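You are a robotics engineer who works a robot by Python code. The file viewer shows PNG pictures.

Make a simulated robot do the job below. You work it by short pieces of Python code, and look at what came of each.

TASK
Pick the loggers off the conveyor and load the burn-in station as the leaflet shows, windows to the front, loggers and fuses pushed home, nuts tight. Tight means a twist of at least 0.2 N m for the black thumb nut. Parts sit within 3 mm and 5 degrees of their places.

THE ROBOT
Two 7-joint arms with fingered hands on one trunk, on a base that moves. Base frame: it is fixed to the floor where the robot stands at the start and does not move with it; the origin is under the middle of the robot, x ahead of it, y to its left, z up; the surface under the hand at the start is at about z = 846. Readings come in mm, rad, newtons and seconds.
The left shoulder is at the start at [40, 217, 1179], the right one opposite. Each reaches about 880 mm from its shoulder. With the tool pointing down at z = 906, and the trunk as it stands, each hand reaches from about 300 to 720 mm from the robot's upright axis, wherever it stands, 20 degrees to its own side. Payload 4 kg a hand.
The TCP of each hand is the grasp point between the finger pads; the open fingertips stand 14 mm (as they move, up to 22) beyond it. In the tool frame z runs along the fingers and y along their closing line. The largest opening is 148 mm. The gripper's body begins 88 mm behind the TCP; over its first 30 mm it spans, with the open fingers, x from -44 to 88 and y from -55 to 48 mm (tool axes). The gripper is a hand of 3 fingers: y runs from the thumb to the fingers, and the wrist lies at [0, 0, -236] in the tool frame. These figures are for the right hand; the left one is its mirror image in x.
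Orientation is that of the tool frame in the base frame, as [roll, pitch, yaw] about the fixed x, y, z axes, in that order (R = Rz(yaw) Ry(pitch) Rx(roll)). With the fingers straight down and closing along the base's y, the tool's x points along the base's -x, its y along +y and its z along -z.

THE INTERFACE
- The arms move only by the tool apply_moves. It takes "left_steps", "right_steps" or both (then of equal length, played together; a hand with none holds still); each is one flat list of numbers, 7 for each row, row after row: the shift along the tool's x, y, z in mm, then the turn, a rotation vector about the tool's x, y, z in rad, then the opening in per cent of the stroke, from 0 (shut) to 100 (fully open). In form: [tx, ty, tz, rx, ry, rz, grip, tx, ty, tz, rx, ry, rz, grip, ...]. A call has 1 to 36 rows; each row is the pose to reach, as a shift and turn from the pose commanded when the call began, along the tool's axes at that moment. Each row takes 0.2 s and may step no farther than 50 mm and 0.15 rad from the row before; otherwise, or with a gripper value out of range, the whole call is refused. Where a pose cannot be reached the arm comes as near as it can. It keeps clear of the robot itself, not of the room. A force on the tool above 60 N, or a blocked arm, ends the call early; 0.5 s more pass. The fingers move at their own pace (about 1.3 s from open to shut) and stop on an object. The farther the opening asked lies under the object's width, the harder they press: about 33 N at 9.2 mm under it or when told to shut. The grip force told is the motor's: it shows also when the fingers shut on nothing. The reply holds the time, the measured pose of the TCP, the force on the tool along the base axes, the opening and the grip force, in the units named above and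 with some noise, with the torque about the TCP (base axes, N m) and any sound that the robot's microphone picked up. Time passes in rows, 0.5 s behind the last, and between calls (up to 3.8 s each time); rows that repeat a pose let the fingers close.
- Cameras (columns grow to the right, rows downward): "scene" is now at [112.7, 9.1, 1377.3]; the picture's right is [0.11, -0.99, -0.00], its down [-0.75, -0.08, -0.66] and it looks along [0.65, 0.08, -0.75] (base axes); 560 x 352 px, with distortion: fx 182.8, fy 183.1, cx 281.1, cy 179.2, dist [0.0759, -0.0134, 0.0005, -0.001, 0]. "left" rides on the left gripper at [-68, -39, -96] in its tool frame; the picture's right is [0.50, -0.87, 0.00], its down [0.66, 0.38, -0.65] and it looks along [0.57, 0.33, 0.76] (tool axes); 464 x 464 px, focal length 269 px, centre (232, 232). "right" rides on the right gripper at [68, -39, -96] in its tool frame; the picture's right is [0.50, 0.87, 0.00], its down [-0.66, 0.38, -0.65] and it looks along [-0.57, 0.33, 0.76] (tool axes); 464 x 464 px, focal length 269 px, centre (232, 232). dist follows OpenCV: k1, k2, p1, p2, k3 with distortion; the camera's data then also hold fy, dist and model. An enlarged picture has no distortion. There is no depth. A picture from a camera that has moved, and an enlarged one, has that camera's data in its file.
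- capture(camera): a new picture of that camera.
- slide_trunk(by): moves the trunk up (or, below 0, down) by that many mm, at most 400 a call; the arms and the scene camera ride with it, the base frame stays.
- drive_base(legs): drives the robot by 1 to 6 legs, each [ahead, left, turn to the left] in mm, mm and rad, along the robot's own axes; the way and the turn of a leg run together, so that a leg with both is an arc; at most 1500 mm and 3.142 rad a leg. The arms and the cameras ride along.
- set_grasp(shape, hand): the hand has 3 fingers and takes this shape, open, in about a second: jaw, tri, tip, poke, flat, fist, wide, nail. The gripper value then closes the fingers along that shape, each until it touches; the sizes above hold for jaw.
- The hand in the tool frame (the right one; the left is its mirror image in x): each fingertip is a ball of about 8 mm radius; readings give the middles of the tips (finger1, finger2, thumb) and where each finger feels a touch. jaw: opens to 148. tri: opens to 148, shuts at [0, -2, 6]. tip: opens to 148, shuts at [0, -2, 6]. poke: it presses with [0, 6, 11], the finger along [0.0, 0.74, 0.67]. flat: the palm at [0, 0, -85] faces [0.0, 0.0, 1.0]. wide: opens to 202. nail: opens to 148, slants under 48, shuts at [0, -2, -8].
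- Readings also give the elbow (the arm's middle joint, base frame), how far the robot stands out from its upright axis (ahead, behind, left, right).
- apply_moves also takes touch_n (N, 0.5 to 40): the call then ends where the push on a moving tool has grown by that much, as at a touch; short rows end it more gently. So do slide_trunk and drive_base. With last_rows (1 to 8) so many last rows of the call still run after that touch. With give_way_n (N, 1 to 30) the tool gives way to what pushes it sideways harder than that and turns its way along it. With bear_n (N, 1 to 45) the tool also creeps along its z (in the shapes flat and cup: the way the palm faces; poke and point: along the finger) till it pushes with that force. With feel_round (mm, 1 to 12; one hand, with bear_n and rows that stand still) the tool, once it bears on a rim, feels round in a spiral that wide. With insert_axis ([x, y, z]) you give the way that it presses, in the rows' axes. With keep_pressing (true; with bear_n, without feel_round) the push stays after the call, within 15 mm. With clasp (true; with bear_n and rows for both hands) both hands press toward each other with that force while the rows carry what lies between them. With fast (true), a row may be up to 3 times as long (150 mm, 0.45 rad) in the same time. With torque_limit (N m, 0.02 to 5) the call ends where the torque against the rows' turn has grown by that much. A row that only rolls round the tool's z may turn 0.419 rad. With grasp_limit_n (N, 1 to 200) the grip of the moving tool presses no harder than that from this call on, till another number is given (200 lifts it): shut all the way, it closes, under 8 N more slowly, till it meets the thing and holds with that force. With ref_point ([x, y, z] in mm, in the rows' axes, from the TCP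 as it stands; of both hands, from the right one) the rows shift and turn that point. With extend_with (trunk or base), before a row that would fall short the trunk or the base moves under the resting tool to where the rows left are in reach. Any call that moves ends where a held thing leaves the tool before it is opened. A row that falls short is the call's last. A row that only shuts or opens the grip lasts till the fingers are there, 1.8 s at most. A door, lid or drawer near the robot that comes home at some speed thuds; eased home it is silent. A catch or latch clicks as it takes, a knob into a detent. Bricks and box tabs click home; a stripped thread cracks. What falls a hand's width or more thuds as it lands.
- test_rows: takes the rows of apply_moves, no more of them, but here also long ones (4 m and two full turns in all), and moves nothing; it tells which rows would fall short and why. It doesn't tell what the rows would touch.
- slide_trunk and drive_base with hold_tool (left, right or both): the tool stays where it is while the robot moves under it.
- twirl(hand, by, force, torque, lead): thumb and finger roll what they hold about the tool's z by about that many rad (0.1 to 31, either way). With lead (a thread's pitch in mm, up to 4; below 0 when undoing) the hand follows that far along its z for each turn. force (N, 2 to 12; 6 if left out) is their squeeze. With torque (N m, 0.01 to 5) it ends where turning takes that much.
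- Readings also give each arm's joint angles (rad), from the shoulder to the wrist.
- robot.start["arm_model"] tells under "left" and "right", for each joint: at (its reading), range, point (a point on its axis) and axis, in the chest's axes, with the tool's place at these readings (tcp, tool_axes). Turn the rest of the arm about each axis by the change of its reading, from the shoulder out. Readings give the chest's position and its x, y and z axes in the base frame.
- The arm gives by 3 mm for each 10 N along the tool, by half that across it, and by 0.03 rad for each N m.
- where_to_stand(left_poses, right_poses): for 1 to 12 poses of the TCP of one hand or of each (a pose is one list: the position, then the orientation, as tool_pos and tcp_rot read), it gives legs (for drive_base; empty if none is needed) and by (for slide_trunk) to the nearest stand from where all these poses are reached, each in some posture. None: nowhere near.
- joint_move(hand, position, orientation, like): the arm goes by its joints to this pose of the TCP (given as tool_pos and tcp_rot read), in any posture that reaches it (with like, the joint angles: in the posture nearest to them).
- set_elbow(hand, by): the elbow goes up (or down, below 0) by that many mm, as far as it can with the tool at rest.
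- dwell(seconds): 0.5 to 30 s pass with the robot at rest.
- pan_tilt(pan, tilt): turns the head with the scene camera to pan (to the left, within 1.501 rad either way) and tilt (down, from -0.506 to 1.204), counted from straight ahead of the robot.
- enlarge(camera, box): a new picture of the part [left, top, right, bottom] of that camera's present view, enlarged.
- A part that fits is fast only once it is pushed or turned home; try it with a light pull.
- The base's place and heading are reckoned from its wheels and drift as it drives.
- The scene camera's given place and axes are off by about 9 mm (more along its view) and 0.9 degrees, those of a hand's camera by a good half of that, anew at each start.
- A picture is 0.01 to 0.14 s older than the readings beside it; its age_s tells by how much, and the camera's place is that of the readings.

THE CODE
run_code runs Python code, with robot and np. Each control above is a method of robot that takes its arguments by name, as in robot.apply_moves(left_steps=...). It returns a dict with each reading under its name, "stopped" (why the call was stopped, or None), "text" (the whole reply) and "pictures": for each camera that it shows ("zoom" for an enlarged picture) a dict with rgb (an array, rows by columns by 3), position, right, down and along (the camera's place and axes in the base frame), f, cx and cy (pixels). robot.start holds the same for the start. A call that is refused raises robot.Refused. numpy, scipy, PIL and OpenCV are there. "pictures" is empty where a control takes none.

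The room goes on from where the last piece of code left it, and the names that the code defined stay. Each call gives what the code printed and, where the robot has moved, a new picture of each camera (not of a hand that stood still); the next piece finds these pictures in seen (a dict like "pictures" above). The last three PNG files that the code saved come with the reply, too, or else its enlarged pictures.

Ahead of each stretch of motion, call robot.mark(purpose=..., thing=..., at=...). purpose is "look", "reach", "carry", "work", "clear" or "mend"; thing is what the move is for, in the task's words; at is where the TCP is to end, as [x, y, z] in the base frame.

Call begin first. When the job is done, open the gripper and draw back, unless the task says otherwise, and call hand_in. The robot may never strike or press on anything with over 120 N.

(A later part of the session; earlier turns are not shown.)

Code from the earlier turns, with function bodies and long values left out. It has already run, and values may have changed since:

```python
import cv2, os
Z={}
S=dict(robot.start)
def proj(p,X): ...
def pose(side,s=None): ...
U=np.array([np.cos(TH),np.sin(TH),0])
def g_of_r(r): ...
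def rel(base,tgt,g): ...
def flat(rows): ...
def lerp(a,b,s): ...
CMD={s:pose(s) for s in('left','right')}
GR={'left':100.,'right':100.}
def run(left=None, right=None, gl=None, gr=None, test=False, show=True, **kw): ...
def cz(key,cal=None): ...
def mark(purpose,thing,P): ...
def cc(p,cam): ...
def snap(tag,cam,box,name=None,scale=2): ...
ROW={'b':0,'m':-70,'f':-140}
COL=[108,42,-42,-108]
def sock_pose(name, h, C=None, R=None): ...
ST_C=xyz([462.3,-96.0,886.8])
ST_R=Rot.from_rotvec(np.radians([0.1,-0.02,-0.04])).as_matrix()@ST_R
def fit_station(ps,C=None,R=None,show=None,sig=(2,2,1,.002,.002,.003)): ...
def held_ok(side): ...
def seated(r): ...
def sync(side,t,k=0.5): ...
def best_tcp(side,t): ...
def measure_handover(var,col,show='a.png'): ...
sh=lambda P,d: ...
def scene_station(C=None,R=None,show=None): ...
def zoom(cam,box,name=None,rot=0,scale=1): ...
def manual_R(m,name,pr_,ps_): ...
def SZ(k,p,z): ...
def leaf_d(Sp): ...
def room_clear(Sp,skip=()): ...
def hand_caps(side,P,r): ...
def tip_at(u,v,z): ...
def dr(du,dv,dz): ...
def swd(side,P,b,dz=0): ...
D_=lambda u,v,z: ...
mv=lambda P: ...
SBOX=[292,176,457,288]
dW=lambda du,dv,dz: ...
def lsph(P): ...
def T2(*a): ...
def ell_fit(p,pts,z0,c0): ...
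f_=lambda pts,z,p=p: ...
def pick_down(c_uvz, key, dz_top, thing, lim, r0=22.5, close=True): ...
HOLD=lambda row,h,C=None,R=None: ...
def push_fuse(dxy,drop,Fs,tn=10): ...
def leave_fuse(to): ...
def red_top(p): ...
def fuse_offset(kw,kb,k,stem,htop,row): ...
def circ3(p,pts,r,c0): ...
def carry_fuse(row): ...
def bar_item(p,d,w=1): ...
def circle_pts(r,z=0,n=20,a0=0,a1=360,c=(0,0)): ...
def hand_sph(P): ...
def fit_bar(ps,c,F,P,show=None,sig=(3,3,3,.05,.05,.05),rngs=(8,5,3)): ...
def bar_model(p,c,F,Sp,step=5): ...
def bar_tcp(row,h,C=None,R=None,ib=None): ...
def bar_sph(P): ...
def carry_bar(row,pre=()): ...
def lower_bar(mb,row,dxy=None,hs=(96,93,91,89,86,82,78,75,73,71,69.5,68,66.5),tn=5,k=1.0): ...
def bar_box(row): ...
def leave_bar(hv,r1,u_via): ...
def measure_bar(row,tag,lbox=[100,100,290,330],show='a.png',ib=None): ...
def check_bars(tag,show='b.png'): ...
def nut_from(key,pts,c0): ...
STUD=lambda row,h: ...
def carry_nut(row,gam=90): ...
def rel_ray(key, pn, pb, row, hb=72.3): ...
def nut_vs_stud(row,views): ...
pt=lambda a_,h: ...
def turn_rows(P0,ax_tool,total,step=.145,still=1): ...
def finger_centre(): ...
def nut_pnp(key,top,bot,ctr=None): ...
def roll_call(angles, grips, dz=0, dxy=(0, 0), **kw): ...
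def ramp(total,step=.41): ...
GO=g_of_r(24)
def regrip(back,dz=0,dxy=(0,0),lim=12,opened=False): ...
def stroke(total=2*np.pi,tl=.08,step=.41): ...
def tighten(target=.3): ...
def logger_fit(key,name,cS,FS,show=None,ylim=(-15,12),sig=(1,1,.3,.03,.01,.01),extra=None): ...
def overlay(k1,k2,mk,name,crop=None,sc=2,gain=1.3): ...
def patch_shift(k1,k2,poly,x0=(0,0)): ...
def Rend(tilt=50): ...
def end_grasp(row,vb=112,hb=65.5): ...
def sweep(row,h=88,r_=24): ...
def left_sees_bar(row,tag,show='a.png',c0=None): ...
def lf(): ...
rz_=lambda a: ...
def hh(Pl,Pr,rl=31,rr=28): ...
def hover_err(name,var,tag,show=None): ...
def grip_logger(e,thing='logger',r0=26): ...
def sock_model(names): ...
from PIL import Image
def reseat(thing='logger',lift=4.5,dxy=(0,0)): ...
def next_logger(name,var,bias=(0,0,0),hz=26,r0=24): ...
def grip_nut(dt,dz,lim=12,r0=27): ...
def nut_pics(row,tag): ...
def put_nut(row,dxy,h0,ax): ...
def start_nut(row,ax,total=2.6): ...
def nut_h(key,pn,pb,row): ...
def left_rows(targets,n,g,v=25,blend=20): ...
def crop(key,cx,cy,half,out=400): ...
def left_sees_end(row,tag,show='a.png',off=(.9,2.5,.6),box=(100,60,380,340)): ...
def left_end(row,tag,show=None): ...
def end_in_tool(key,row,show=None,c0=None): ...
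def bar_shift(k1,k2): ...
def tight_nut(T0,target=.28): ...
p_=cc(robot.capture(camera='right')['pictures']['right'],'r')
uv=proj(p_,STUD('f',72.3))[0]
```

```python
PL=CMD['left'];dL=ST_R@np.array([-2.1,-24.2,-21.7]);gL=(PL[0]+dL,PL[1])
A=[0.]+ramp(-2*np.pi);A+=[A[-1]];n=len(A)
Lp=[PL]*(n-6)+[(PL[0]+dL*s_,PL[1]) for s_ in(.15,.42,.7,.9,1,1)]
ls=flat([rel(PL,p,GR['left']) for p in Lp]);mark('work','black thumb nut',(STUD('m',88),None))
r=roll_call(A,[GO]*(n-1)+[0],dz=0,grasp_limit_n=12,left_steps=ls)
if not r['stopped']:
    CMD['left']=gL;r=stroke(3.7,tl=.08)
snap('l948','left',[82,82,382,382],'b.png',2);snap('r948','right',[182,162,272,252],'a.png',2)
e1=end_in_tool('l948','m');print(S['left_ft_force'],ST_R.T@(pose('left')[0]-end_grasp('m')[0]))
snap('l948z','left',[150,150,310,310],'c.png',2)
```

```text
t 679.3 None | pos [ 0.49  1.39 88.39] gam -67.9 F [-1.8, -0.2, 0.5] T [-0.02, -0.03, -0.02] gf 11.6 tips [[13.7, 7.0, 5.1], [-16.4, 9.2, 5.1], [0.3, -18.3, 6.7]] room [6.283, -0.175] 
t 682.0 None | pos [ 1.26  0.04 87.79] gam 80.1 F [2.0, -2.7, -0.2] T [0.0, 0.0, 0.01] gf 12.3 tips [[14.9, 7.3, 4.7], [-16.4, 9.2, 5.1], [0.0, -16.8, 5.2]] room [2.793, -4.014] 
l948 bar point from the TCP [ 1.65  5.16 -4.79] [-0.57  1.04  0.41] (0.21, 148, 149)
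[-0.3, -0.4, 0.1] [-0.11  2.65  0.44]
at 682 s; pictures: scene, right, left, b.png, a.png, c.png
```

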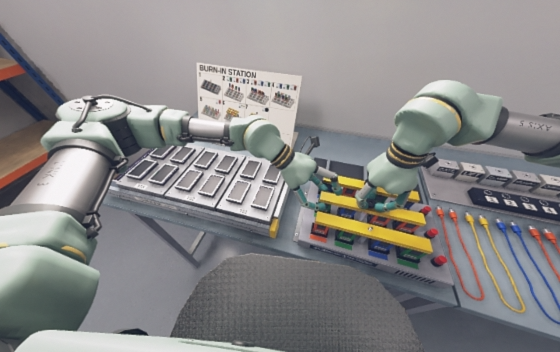

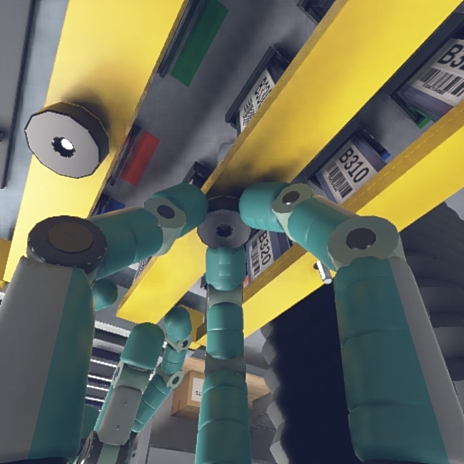

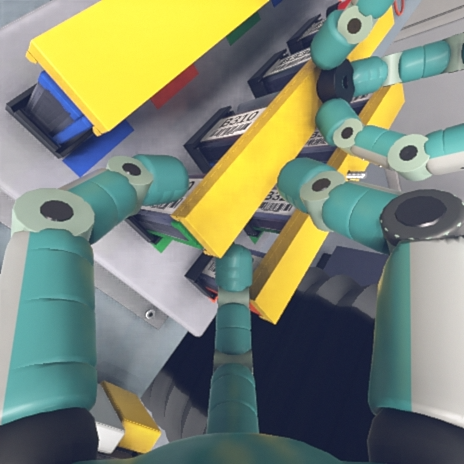

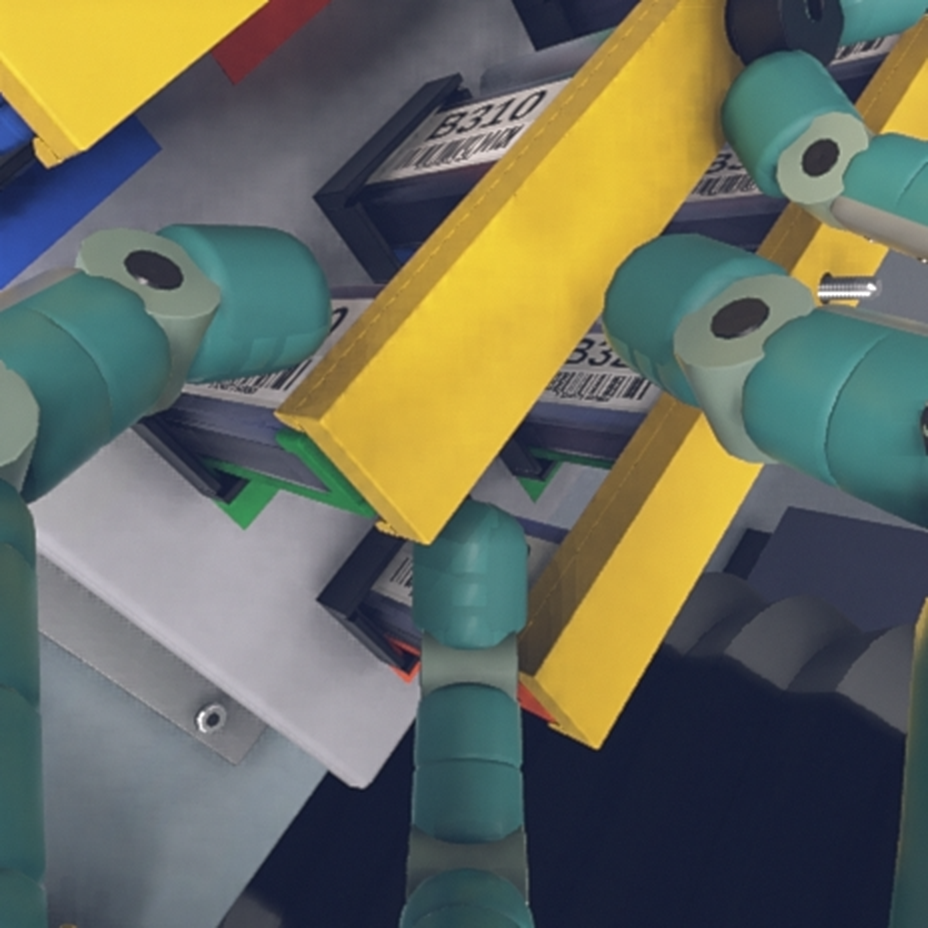

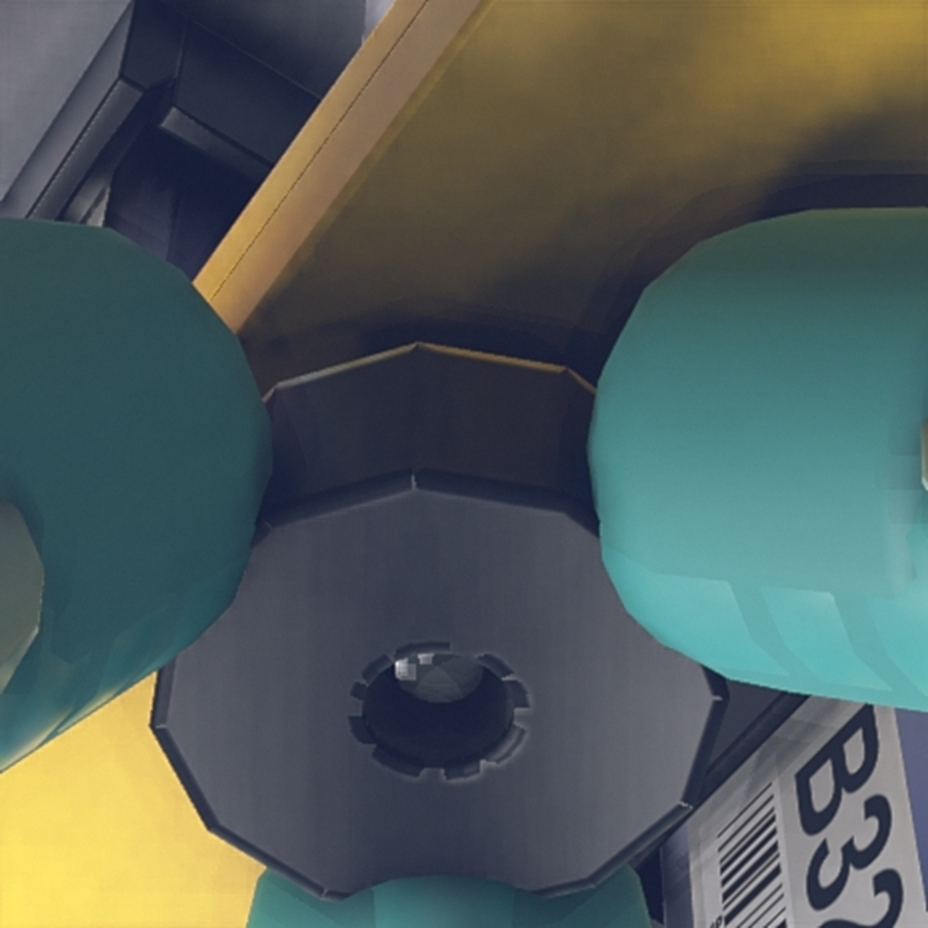

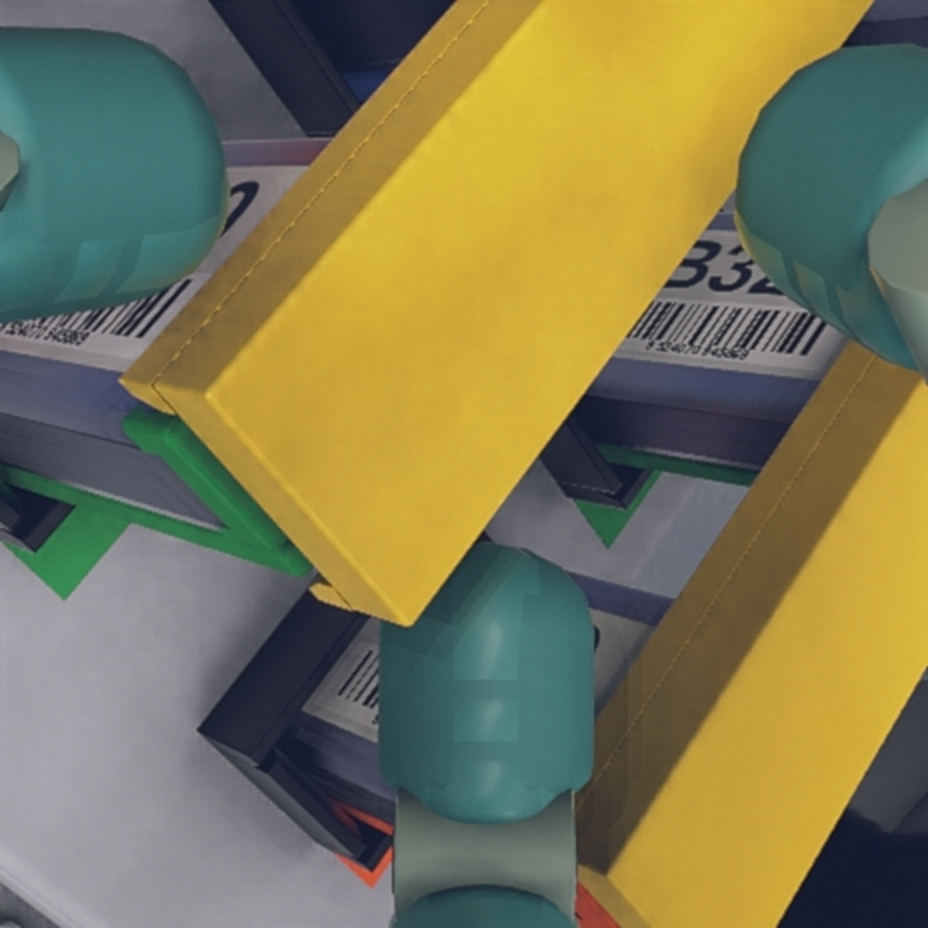

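```python
PL=CMD['left'];P1=(PL[0]+ST_R@[-.25,0,0]+PL[1]@[0,.4,0],PL[1]);mark('work','yellow bar',P1)
r=run([P1,P1,P1],None,[g_of_r(26),g_of_r(21.5),g_of_r(21.5)],None,grasp_limit_n=10);print(r.get('heard'));lf();print(S['left_touch'],S['right_ft_torque'],S['right_gripper_force'])
snap('l949','left',[82,82,382,382],'b.png',2);bar_shift('l948','l949');snap('l949z','left',[150,150,310,310],'c.png',2)
```

```text
t 688.0 stopped: None
  left [382.1 -87.8 963.7] err [ 0.75 -0.1  -1.12] [-0.05  0.19 -0.31] F [0.8, 2.3, -3.9] T [0.0, -0.03, 0.0] op 33.0 gf 9.8 tips [[-21.3, 10.1, 4.6], [20.4, 10.6, 3.8], [0.3, -16.8, 2.1]]
  + left_mean force : [0.99, 1.65, -4.08]
  + left_touch : [[-15.1, 9.6, 5.3], [14.0, 10.0, 4.6], None]
  + right_mean force : [1.96, -4.97, -0.06]
  + right_touch : [[9.9, 5.7, 6.0], [-10.6, 6.9, 4.1], [-1.6, -12.9, 6.2]]
  + left joints allow a turn about the tool's z of : [2.269, -5.411]
None
   left force (across, along, up) [ 0.54  1.84 -4.08] right [ 3.16 -4.31 -0.05]
[[-15.1, 9.6, 5.3], [14.0, 10.0, 4.6], None] [-0.05, -0.03, 0.04] 12.0
bar end (array([3.74, 0.03]), np.float64(0.021)) socket m0 (array([1.49, 0.11]), np.float64(0.004)) | bar side (array([ 2.48, -0.57]), np.float64(0.034)) socket b1 (array([ 2.04, -0.55]), np.float64(0.024))
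at 691 s; pictures: scene, left, b.png, c.png
```

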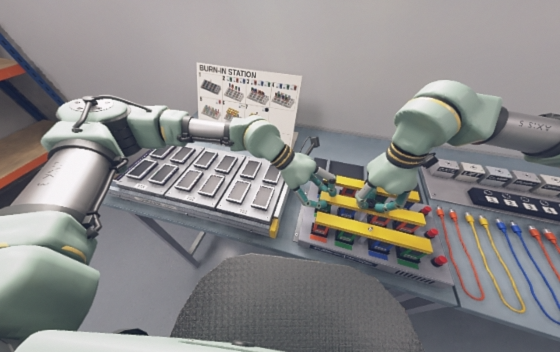

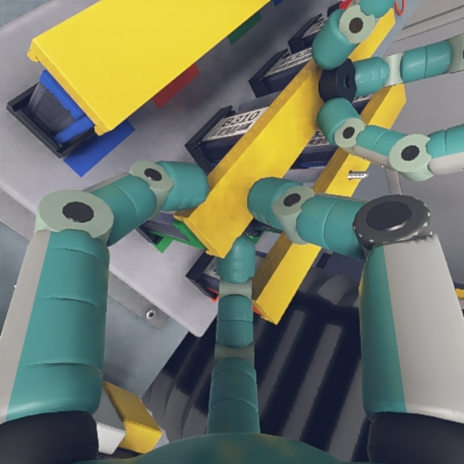

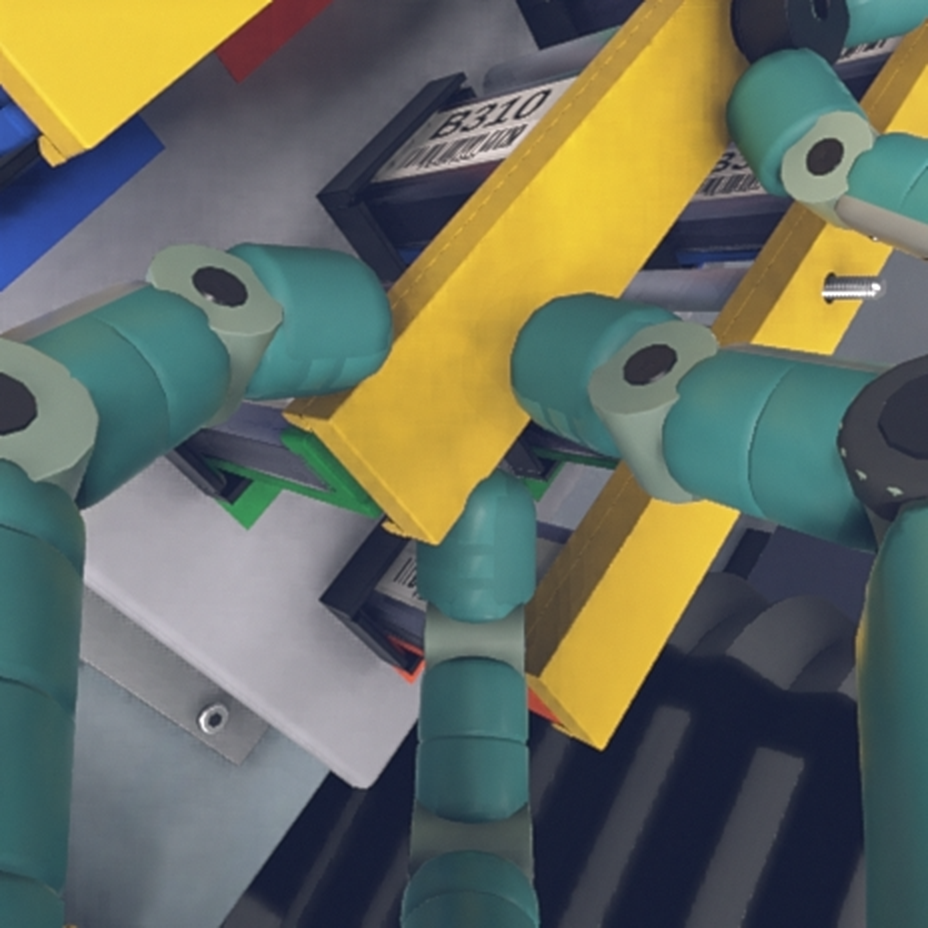

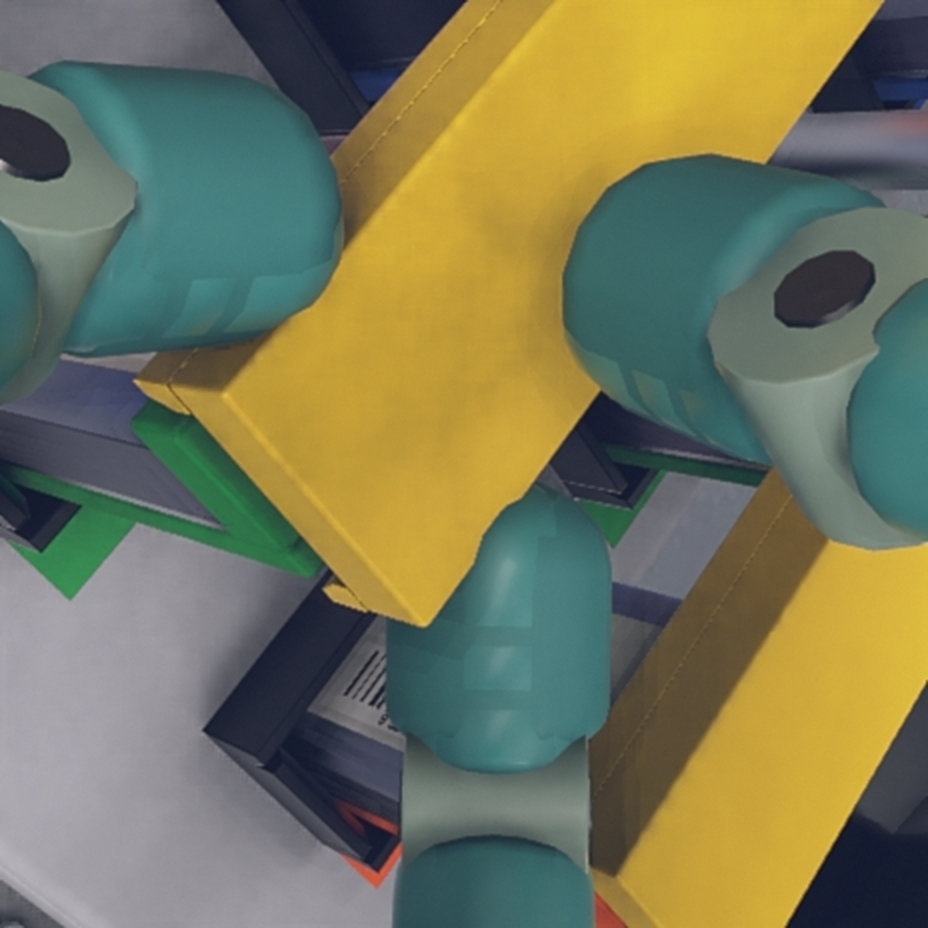

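```python
PL=CMD['left'];P1=(PL[0]+ST_R@[.1,.9,-1.5],PL[1]);P0=CMD['right'];P2=(P0[0]+np.array([.5,-1.2,0]),P0[1])
r=run([P1,P1,P1],[P2,P2,P2],None if False else GR['left'],0);print(r.get('heard'));lf()
snap('l950','left',[82,82,382,382],'b.png',2);bar_shift('l948','l950')
```

```text
t 693.5 stopped: None
  left [382.6 -85.9 963.6] err [0.92 0.95 0.28] [-0.05  0.19 -0.31] F [1.6, -0.7, -3.2] T [-0.03, 0.01, -0.01] op 32.9 gf 9.9 tips [[-20.4, 9.9, 6.0], [19.2, 8.8, 3.9], [0.3, -16.8, 2.1]]
  right [ 355.4 -195.1  974.5] err [ 0.37  1.15 -1.71] [0.13 0.07 0.01] F [1.5, -1.6, -0.2] T [-0.05, -0.05, 0.02] op 20.7 gf 12.7 tips [[13.7, 7.9, 4.5], [-16.4, 9.2, 5.1], [0.0, -16.8, 5.2]]
  + left_mean force : [0.6, 0.14, -2.99]
  + left_touch : [[-14.7, 9.5, 5.2], [13.9, 8.8, 3.6], None]
  + right_mean force : [1.75, -1.71, 0.0]
  + right_touch : [[9.1, 6.9, 4.7], [-11.4, 6.9, 4.6], [-2.2, -12.3, 6.0]]
  + left joints allow a turn about the tool's z of : [2.269, -5.411]
  + right joints allow a turn about the tool's z of : [2.793, -4.014]
None
   left force (across, along, up) [ 0.54  0.28 -2.99] right [ 2.13 -1.21  0.  ]
bar end (array([ 6.39, -1.68]), np.float64(0.027)) socket m0 (array([ 3.01, -0.82]), np.float64(0.007)) | bar side (array([ 4.47, -2.82]), np.float64(0.042)) socket b1 (array([ 3.7 , -2.52]), np.float64(0.02))
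at 694 s; pictures: scene, b.png
```

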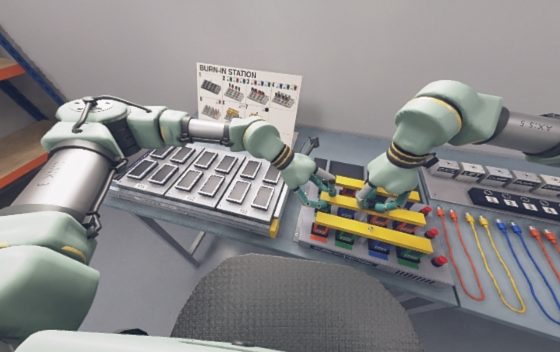

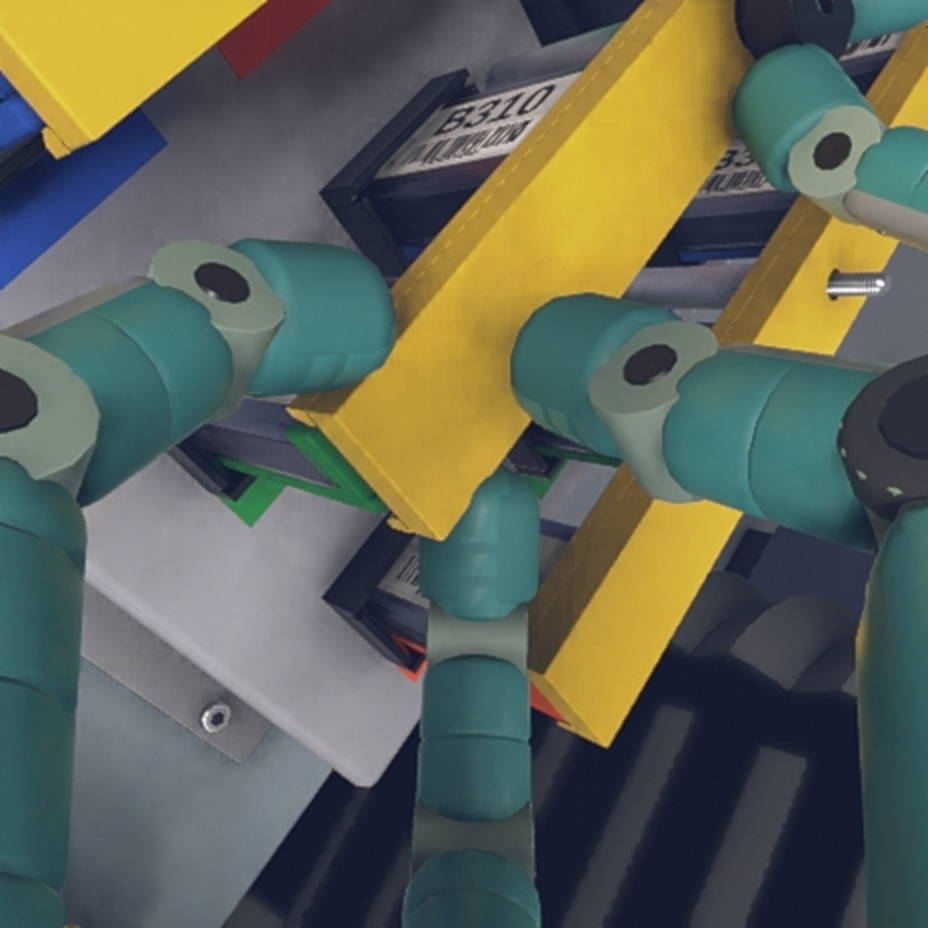

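```python
PL=CMD['left'];P1=(PL[0]+ST_R@[0,.1,-2.2],PL[1])
A=list(np.cumsum([.1,.15,.15,.15]+[.12]*9));Lp=[lerp(PL,P1,.6)]+[P1]*(len(A)-1);ls=flat([rel(PL,p,GR['left']) for p in Lp])
mark('work','black thumb nut',CMD['right'])
r=roll_call(A,[0]*len(A),torque_limit=.1,left_steps=ls);CMD['left']=P1
print('   left F',ST_R.T@np.array(S['left_ft_force']),S['left_gripper_force'],S['left_touch'])
snap('l951','left',[82,82,382,382],'b.png',2);bar_shift('l948','l951');snap('r951','right',[182,162,272,252],'a.png',2)
```

```text
t 696.0 stopped in row 10 (right hand): the torque grew by the amount asked; the commanded pose is now the measured one | pos [ 0.76 -1.22 88.09] gam 16.9 F [-1.8, -1.6, 0.1] T [-0.02, 0.02, 0.04] gf 11.7 tips [[15.4, 7.2, 5.0], [-14.6, 11.4, 4.8], [-0.1, -16.6, 6.4]] room [1.571, -5.061] 
   left F [ 1.43  0.07 -0.6 ] 10.3 [[-15.7, 7.8, 3.1], [14.2, 7.4, 3.7], None]
bar end (array([11.05, -1.91]), np.float64(0.043)) socket m0 (array([ 6.14, -0.45]), np.float64(0.009)) | bar side (array([ 9.01, -4.51]), np.float64(0.046)) socket b1 (array([ 7.72, -4.05]), np.float64(0.022))
at 696 s; pictures: scene, right, b.png, a.png
```

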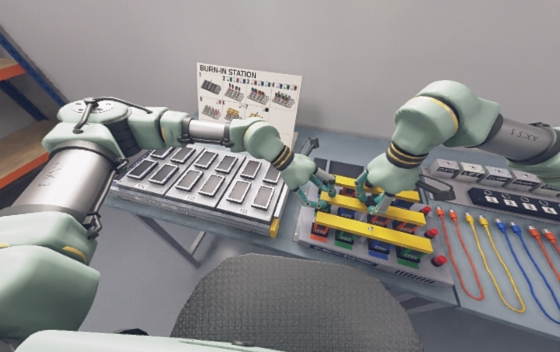

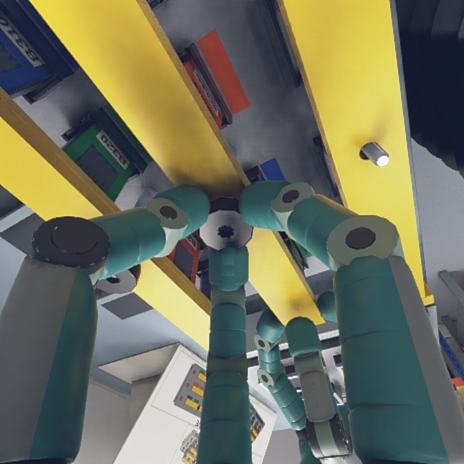

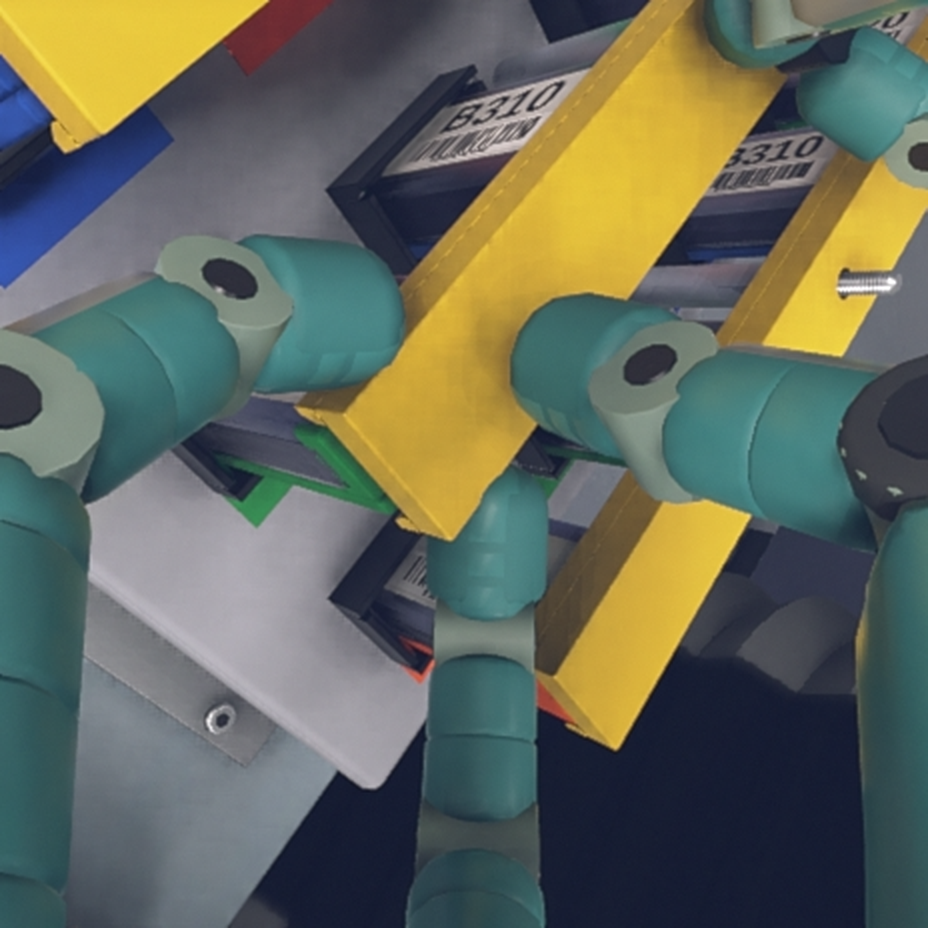

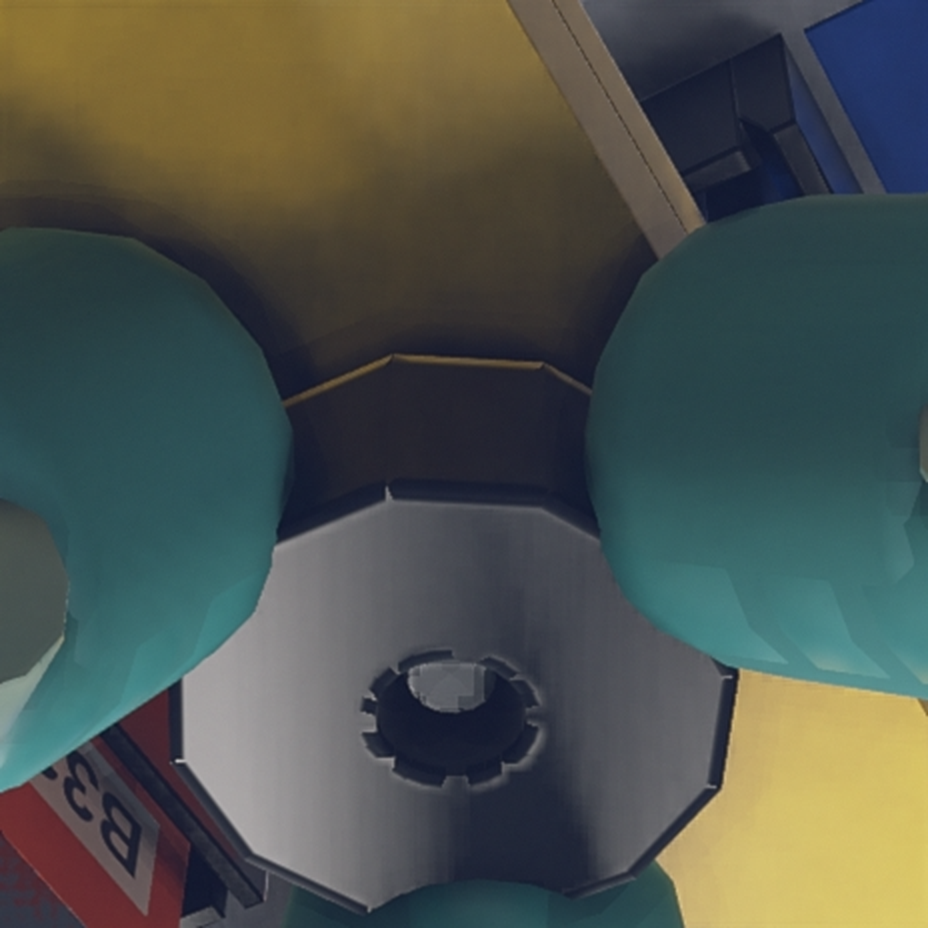

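```python
r=tight_nut(.06,.285)
Tq=S['right_ft_torque'][2];g1=S['right_tcp_rot']
snap('r952','right',[182,162,272,252],'a.png',2)
if r['stopped'] and 'torque' in r['stopped'] and Tq>=.265:
    CMD['right']=pose('right');r=roll_call([0.],[GO]);print('   left F',ST_R.T@np.array(S['left_ft_force']))
snap('l952','left',[82,82,382,382],'b.png',2);bar_shift('l951','l952')
```

```text
t 700.5 stopped in row 13 (right hand): the torque grew by the amount asked; the commanded pose is now the measured one | pos [-0.87 -0.52 86.59] gam -11.0 F [-2.3, -0.9, -0.1] T [0.04, -0.02, 0.32] gf 24.3 tips [[13.9, 8.5, 5.1], [-16.8, 9.7, 5.3], [0.2, -15.8, 4.9]] room [1.047, -5.585] pop
   left F [ 1.28  0.64 -0.8 ]
t 702.0 None | pos [ 0.56 -0.45 87.69] gam -11.3 F [1.3, 0.6, 0.0] T [0.01, -0.01, 0.02] gf 0.0 tips [[20.1, 12.3, 5.3], [-20.6, 12.4, 6.2], [0.5, -23.6, 6.1]] room [1.047, -5.585] 
   left F [ 0.72  0.81 -1.5 ]
bar end (array([ 0.12, -0.12]), np.float64(0.008)) socket m0 (array([-0.13, -0.26]), np.float64(0.002)) | bar side (array([ 0.2 , -0.58]), np.float64(0.033)) socket b1 (array([-0.16, -0.43]), np.float64(0.02))
at 702 s; pictures: scene, right, a.png, b.png
```

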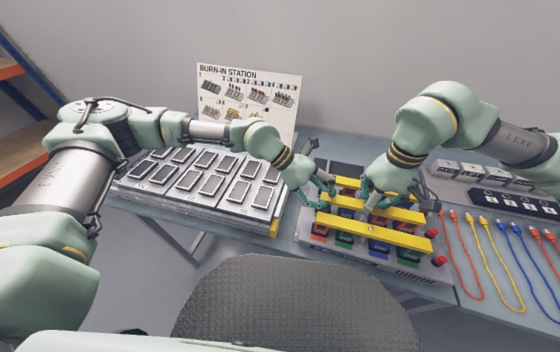

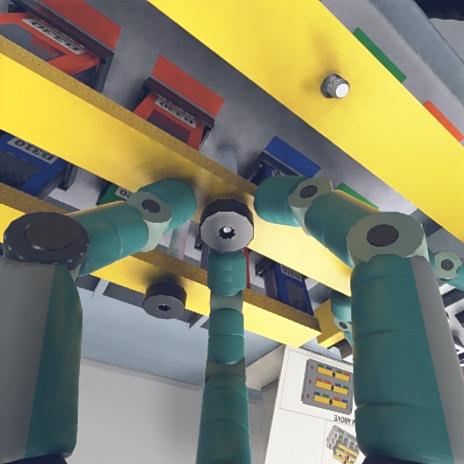

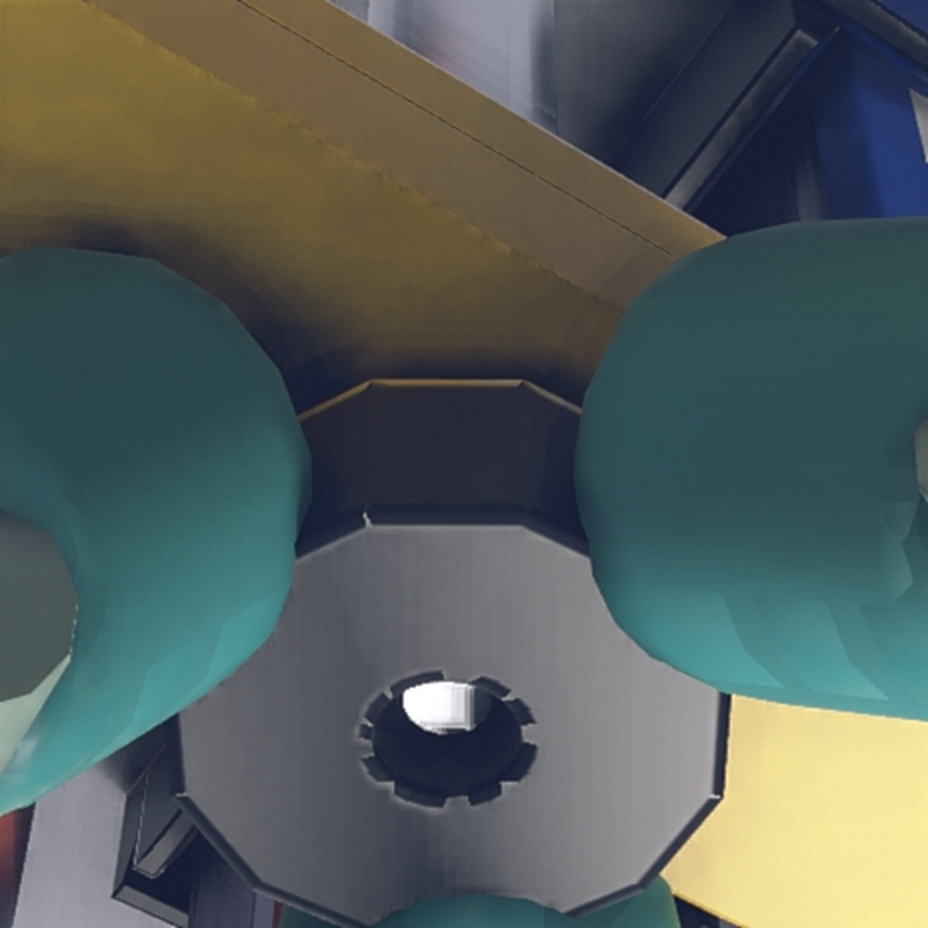

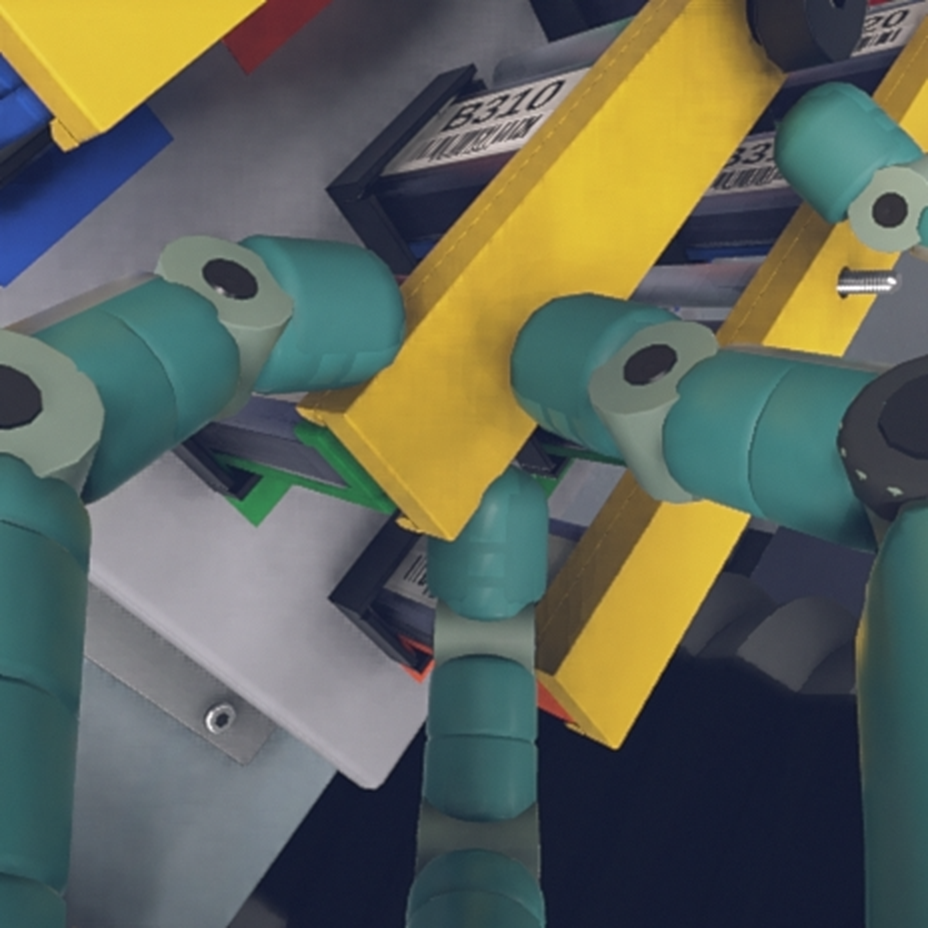

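```python
check_bars('953');snap('s953b','scene',SBOX,'c.png',2)
def rel_shift(k1,k2,name,show=False):
    p=cz(k1);cS,FS,q=fit_station([p],ST_C+2*U) if k1 not in FS_ else FS_[k1];FS_[k1]=(cS,FS,q)
    c,F=sock_pose(name,1.2,cS,FS)
    lab=proj(p,np.array([c+F@[x,y,0] for x,y in((-16,-16),(16,-16),(16,12),(-16,12))]))
    o=cS+FS@[ROW[name[0]],COL[int(name[1])],0];sk=proj(p,np.array([o+FS@v for v in([-14.5,26,12],[-14.5,-24,12],[-32,-22,0],[-32,24,0])]))
    return lab,sk
FS_={}
im=cv2.resize(Z['s953b']['rgb'],None,fx=2,fy=2)
for nm in ['m0','m1','m2','m3','f0','f1','f2','f3']:
    lab,sk=rel_shift('s947b','s953b',nm);a=patch_shift('s947b','s953b',lab);b=patch_shift('s947b','s953b',sk,x0=a[0]);print(nm,a,b,a[0]-b[0])
    cv2.polylines(im,[(lab*2).astype(np.int32)],True,(255,0,255),1)
Image.fromarray(im).save('b.png')
snap('r953','right',[0,0,300,300],'a.png',2)
```

```text
b [-0.03 -0.07 72.41] [ 1.35 -0.54  0.68] (0.25, 82, 165)
m [-3.25  0.78 75.41] [0.01 0.08 0.27] (0.1, 144, 165)
f [-2.08  2.44 77.25] [0.85 0.09 0.35] (0.06, 165, 165)
m0 (array([ 0.68, -1.7 ]), np.float64(1.896)) (array([ 0.86, -1.97]), np.float64(0.019)) [-0.18  0.27]
m1 (array([ 1.21, -1.81]), np.float64(0.016)) (array([ 0.03, -2.28]), np.float64(0.009)) [1.18 0.47]
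m2 (array([ 1.72, -1.74]), np.float64(0.033)) (array([ 1.93, -1.95]), np.float64(0.042)) [-0.21  0.21]
m3 (array([ 2.36, -1.66]), np.float64(0.011)) (array([ 6.67, -0.99]), np.float64(0.059)) [-4.31 -0.67]
f0 (array([ 0.79, -1.62]), np.float64(0.008)) (array([ 0.64, -1.51]), np.float64(0.003)) [ 0.15 -0.11]
f1 (array([ 1.21, -1.54]), np.float64(0.014)) (array([ 1.  , -1.44]), np.float64(0.007)) [ 0.21 -0.1 ]
f2 (array([ 1.98, -1.42]), np.float64(0.016)) (array([ 1.89, -1.27]), np.float64(0.006)) [ 0.09 -0.15]
f3 (array([ 2.55, -1.34]), np.float64(0.022)) (array([ 2.49, -1.15]), np.float64(0.007)) [ 0.06 -0.19]
at 702 s; pictures: c.png, b.png, a.png
```

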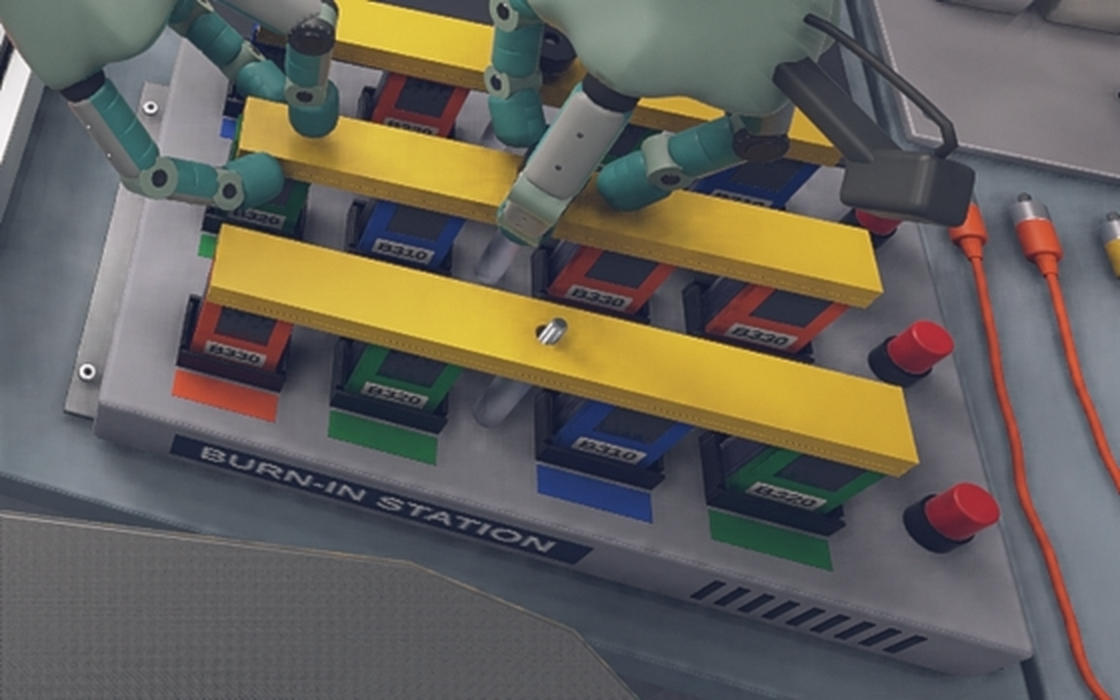

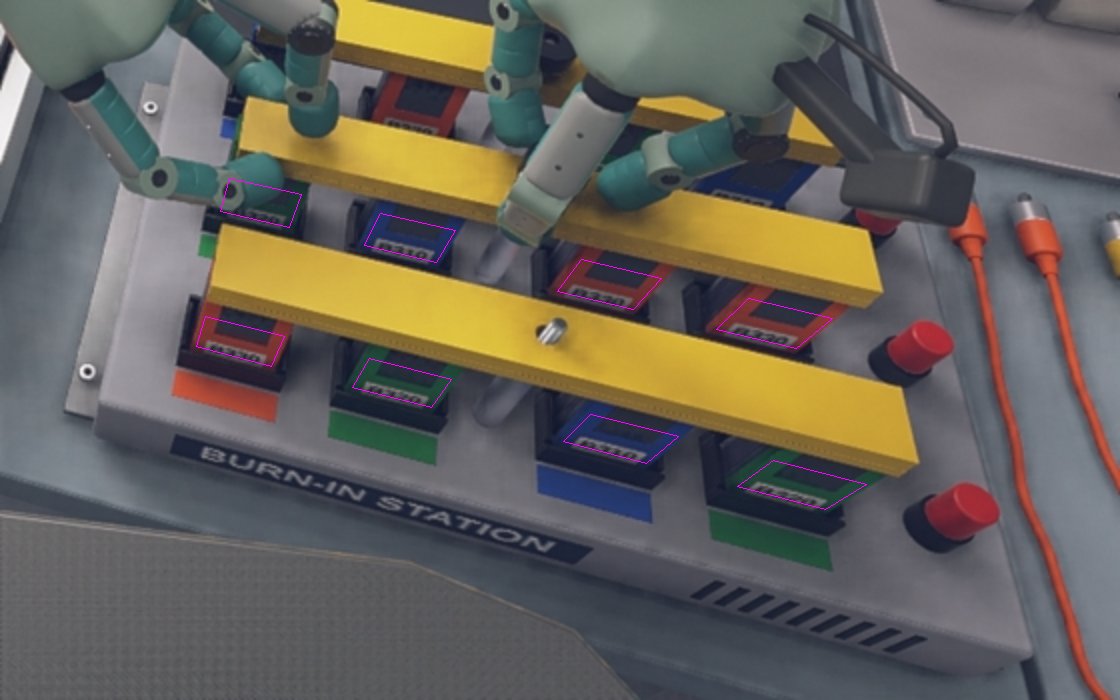

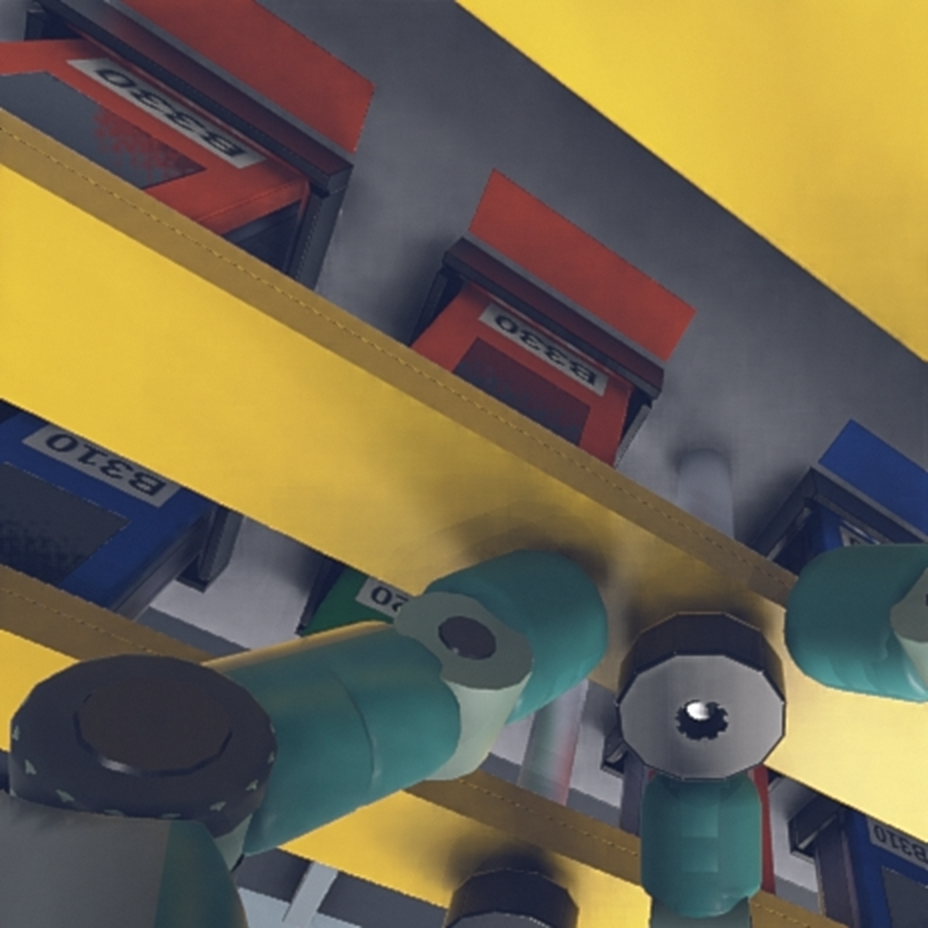

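```python
sc=.5
polys={'m0 top':[(300,425),(325,425),(395,500),(392,514),(345,500),(300,445)],'m0 side strip':[(235,458),(350,490),(345,503),(225,470)],'m0 socket':[(185,445),(215,445),(250,490),(240,503),(215,485)],'m0 patch':[(238,505),(265,480),(290,490),(260,528)],
'm1 label':[(395,165),(470,100),(560,80),(540,140),(420,180)],'m1 socket':[(325,190),(445,70),(470,70),(355,200),(400,260),(385,260)],'f0 socket':[(328,598),(385,530),(400,540),(360,600),(420,660),(405,672)],
'bar end':[(296,408),(320,395),(350,410),(460,535),(445,545),(400,525),(345,440)],'bar side':[(430,260),(660,10),(690,10),(450,290)],'back bar':[(0,40),(60,90),(130,100),(100,140),(62,155),(0,70)],'f bar':[(535,680),(600,590),(680,620),(618,752)]}
for k1,k2 in(('l951','l952'),):
    for nm,pl in polys.items(): print(k1,k2,nm,patch_shift(k1,k2,np.array(pl)*sc))
print('scene')
for nm,pl in {'m right end':[(840,222),(880,222),(890,300),(868,318),(830,305)],'f right end':[(870,380),(912,385),(922,470),(900,484),(860,470)],'m left end':[(238,95),(275,98),(270,130),(236,130)],'f left end':[(215,222),(260,228),(250,300),(203,305)],'fuse m':[(865,320),(955,315),(955,390),(865,395)]}.items():
    print(nm,patch_shift('s947b','s953b',np.array(pl)*.5,x0=(1.5,-1.6)))
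```

```text
l951 l952 m0 top (array([ 0.13, -0.1 ]), np.float64(0.031))
l951 l952 m0 side strip (array([-0.02, -0.29]), np.float64(0.007))
l951 l952 m0 socket (array([-0.1 , -0.33]), np.float64(0.016))
l951 l952 m0 patch (array([-0.14, -0.33]), np.float64(0.002))
l951 l952 m1 label (array([ 0.03, -0.53]), np.float64(0.086))
l951 l952 m1 socket (array([-0.16, -0.4 ]), np.float64(0.059))
l951 l952 f0 socket (array([-0.15, -0.24]), np.float64(0.009))
l951 l952 bar end (array([0.28, 0.14]), np.float64(0.009))
l951 l952 bar side (array([ 0.27, -0.09]), np.float64(0.22))
l951 l952 back bar (array([-0.38, -0.99]), np.float64(0.005))
l951 l952 f bar (array([ 0.03, -0.33]), np.float64(0.003))
scene
m right end (array([ 2.74, -2.74]), np.float64(0.014))
f right end (array([ 3.23, -1.58]), np.float64(0.009))
m left end (array([ 0.68, -1.67]), np.float64(0.044))
f left end (array([ 0.97, -1.9 ]), np.float64(0.02))
fuse m (array([ 2.85, -1.76]), np.float64(0.01))
at 702 s; pictures: none, as the robot has not moved
```

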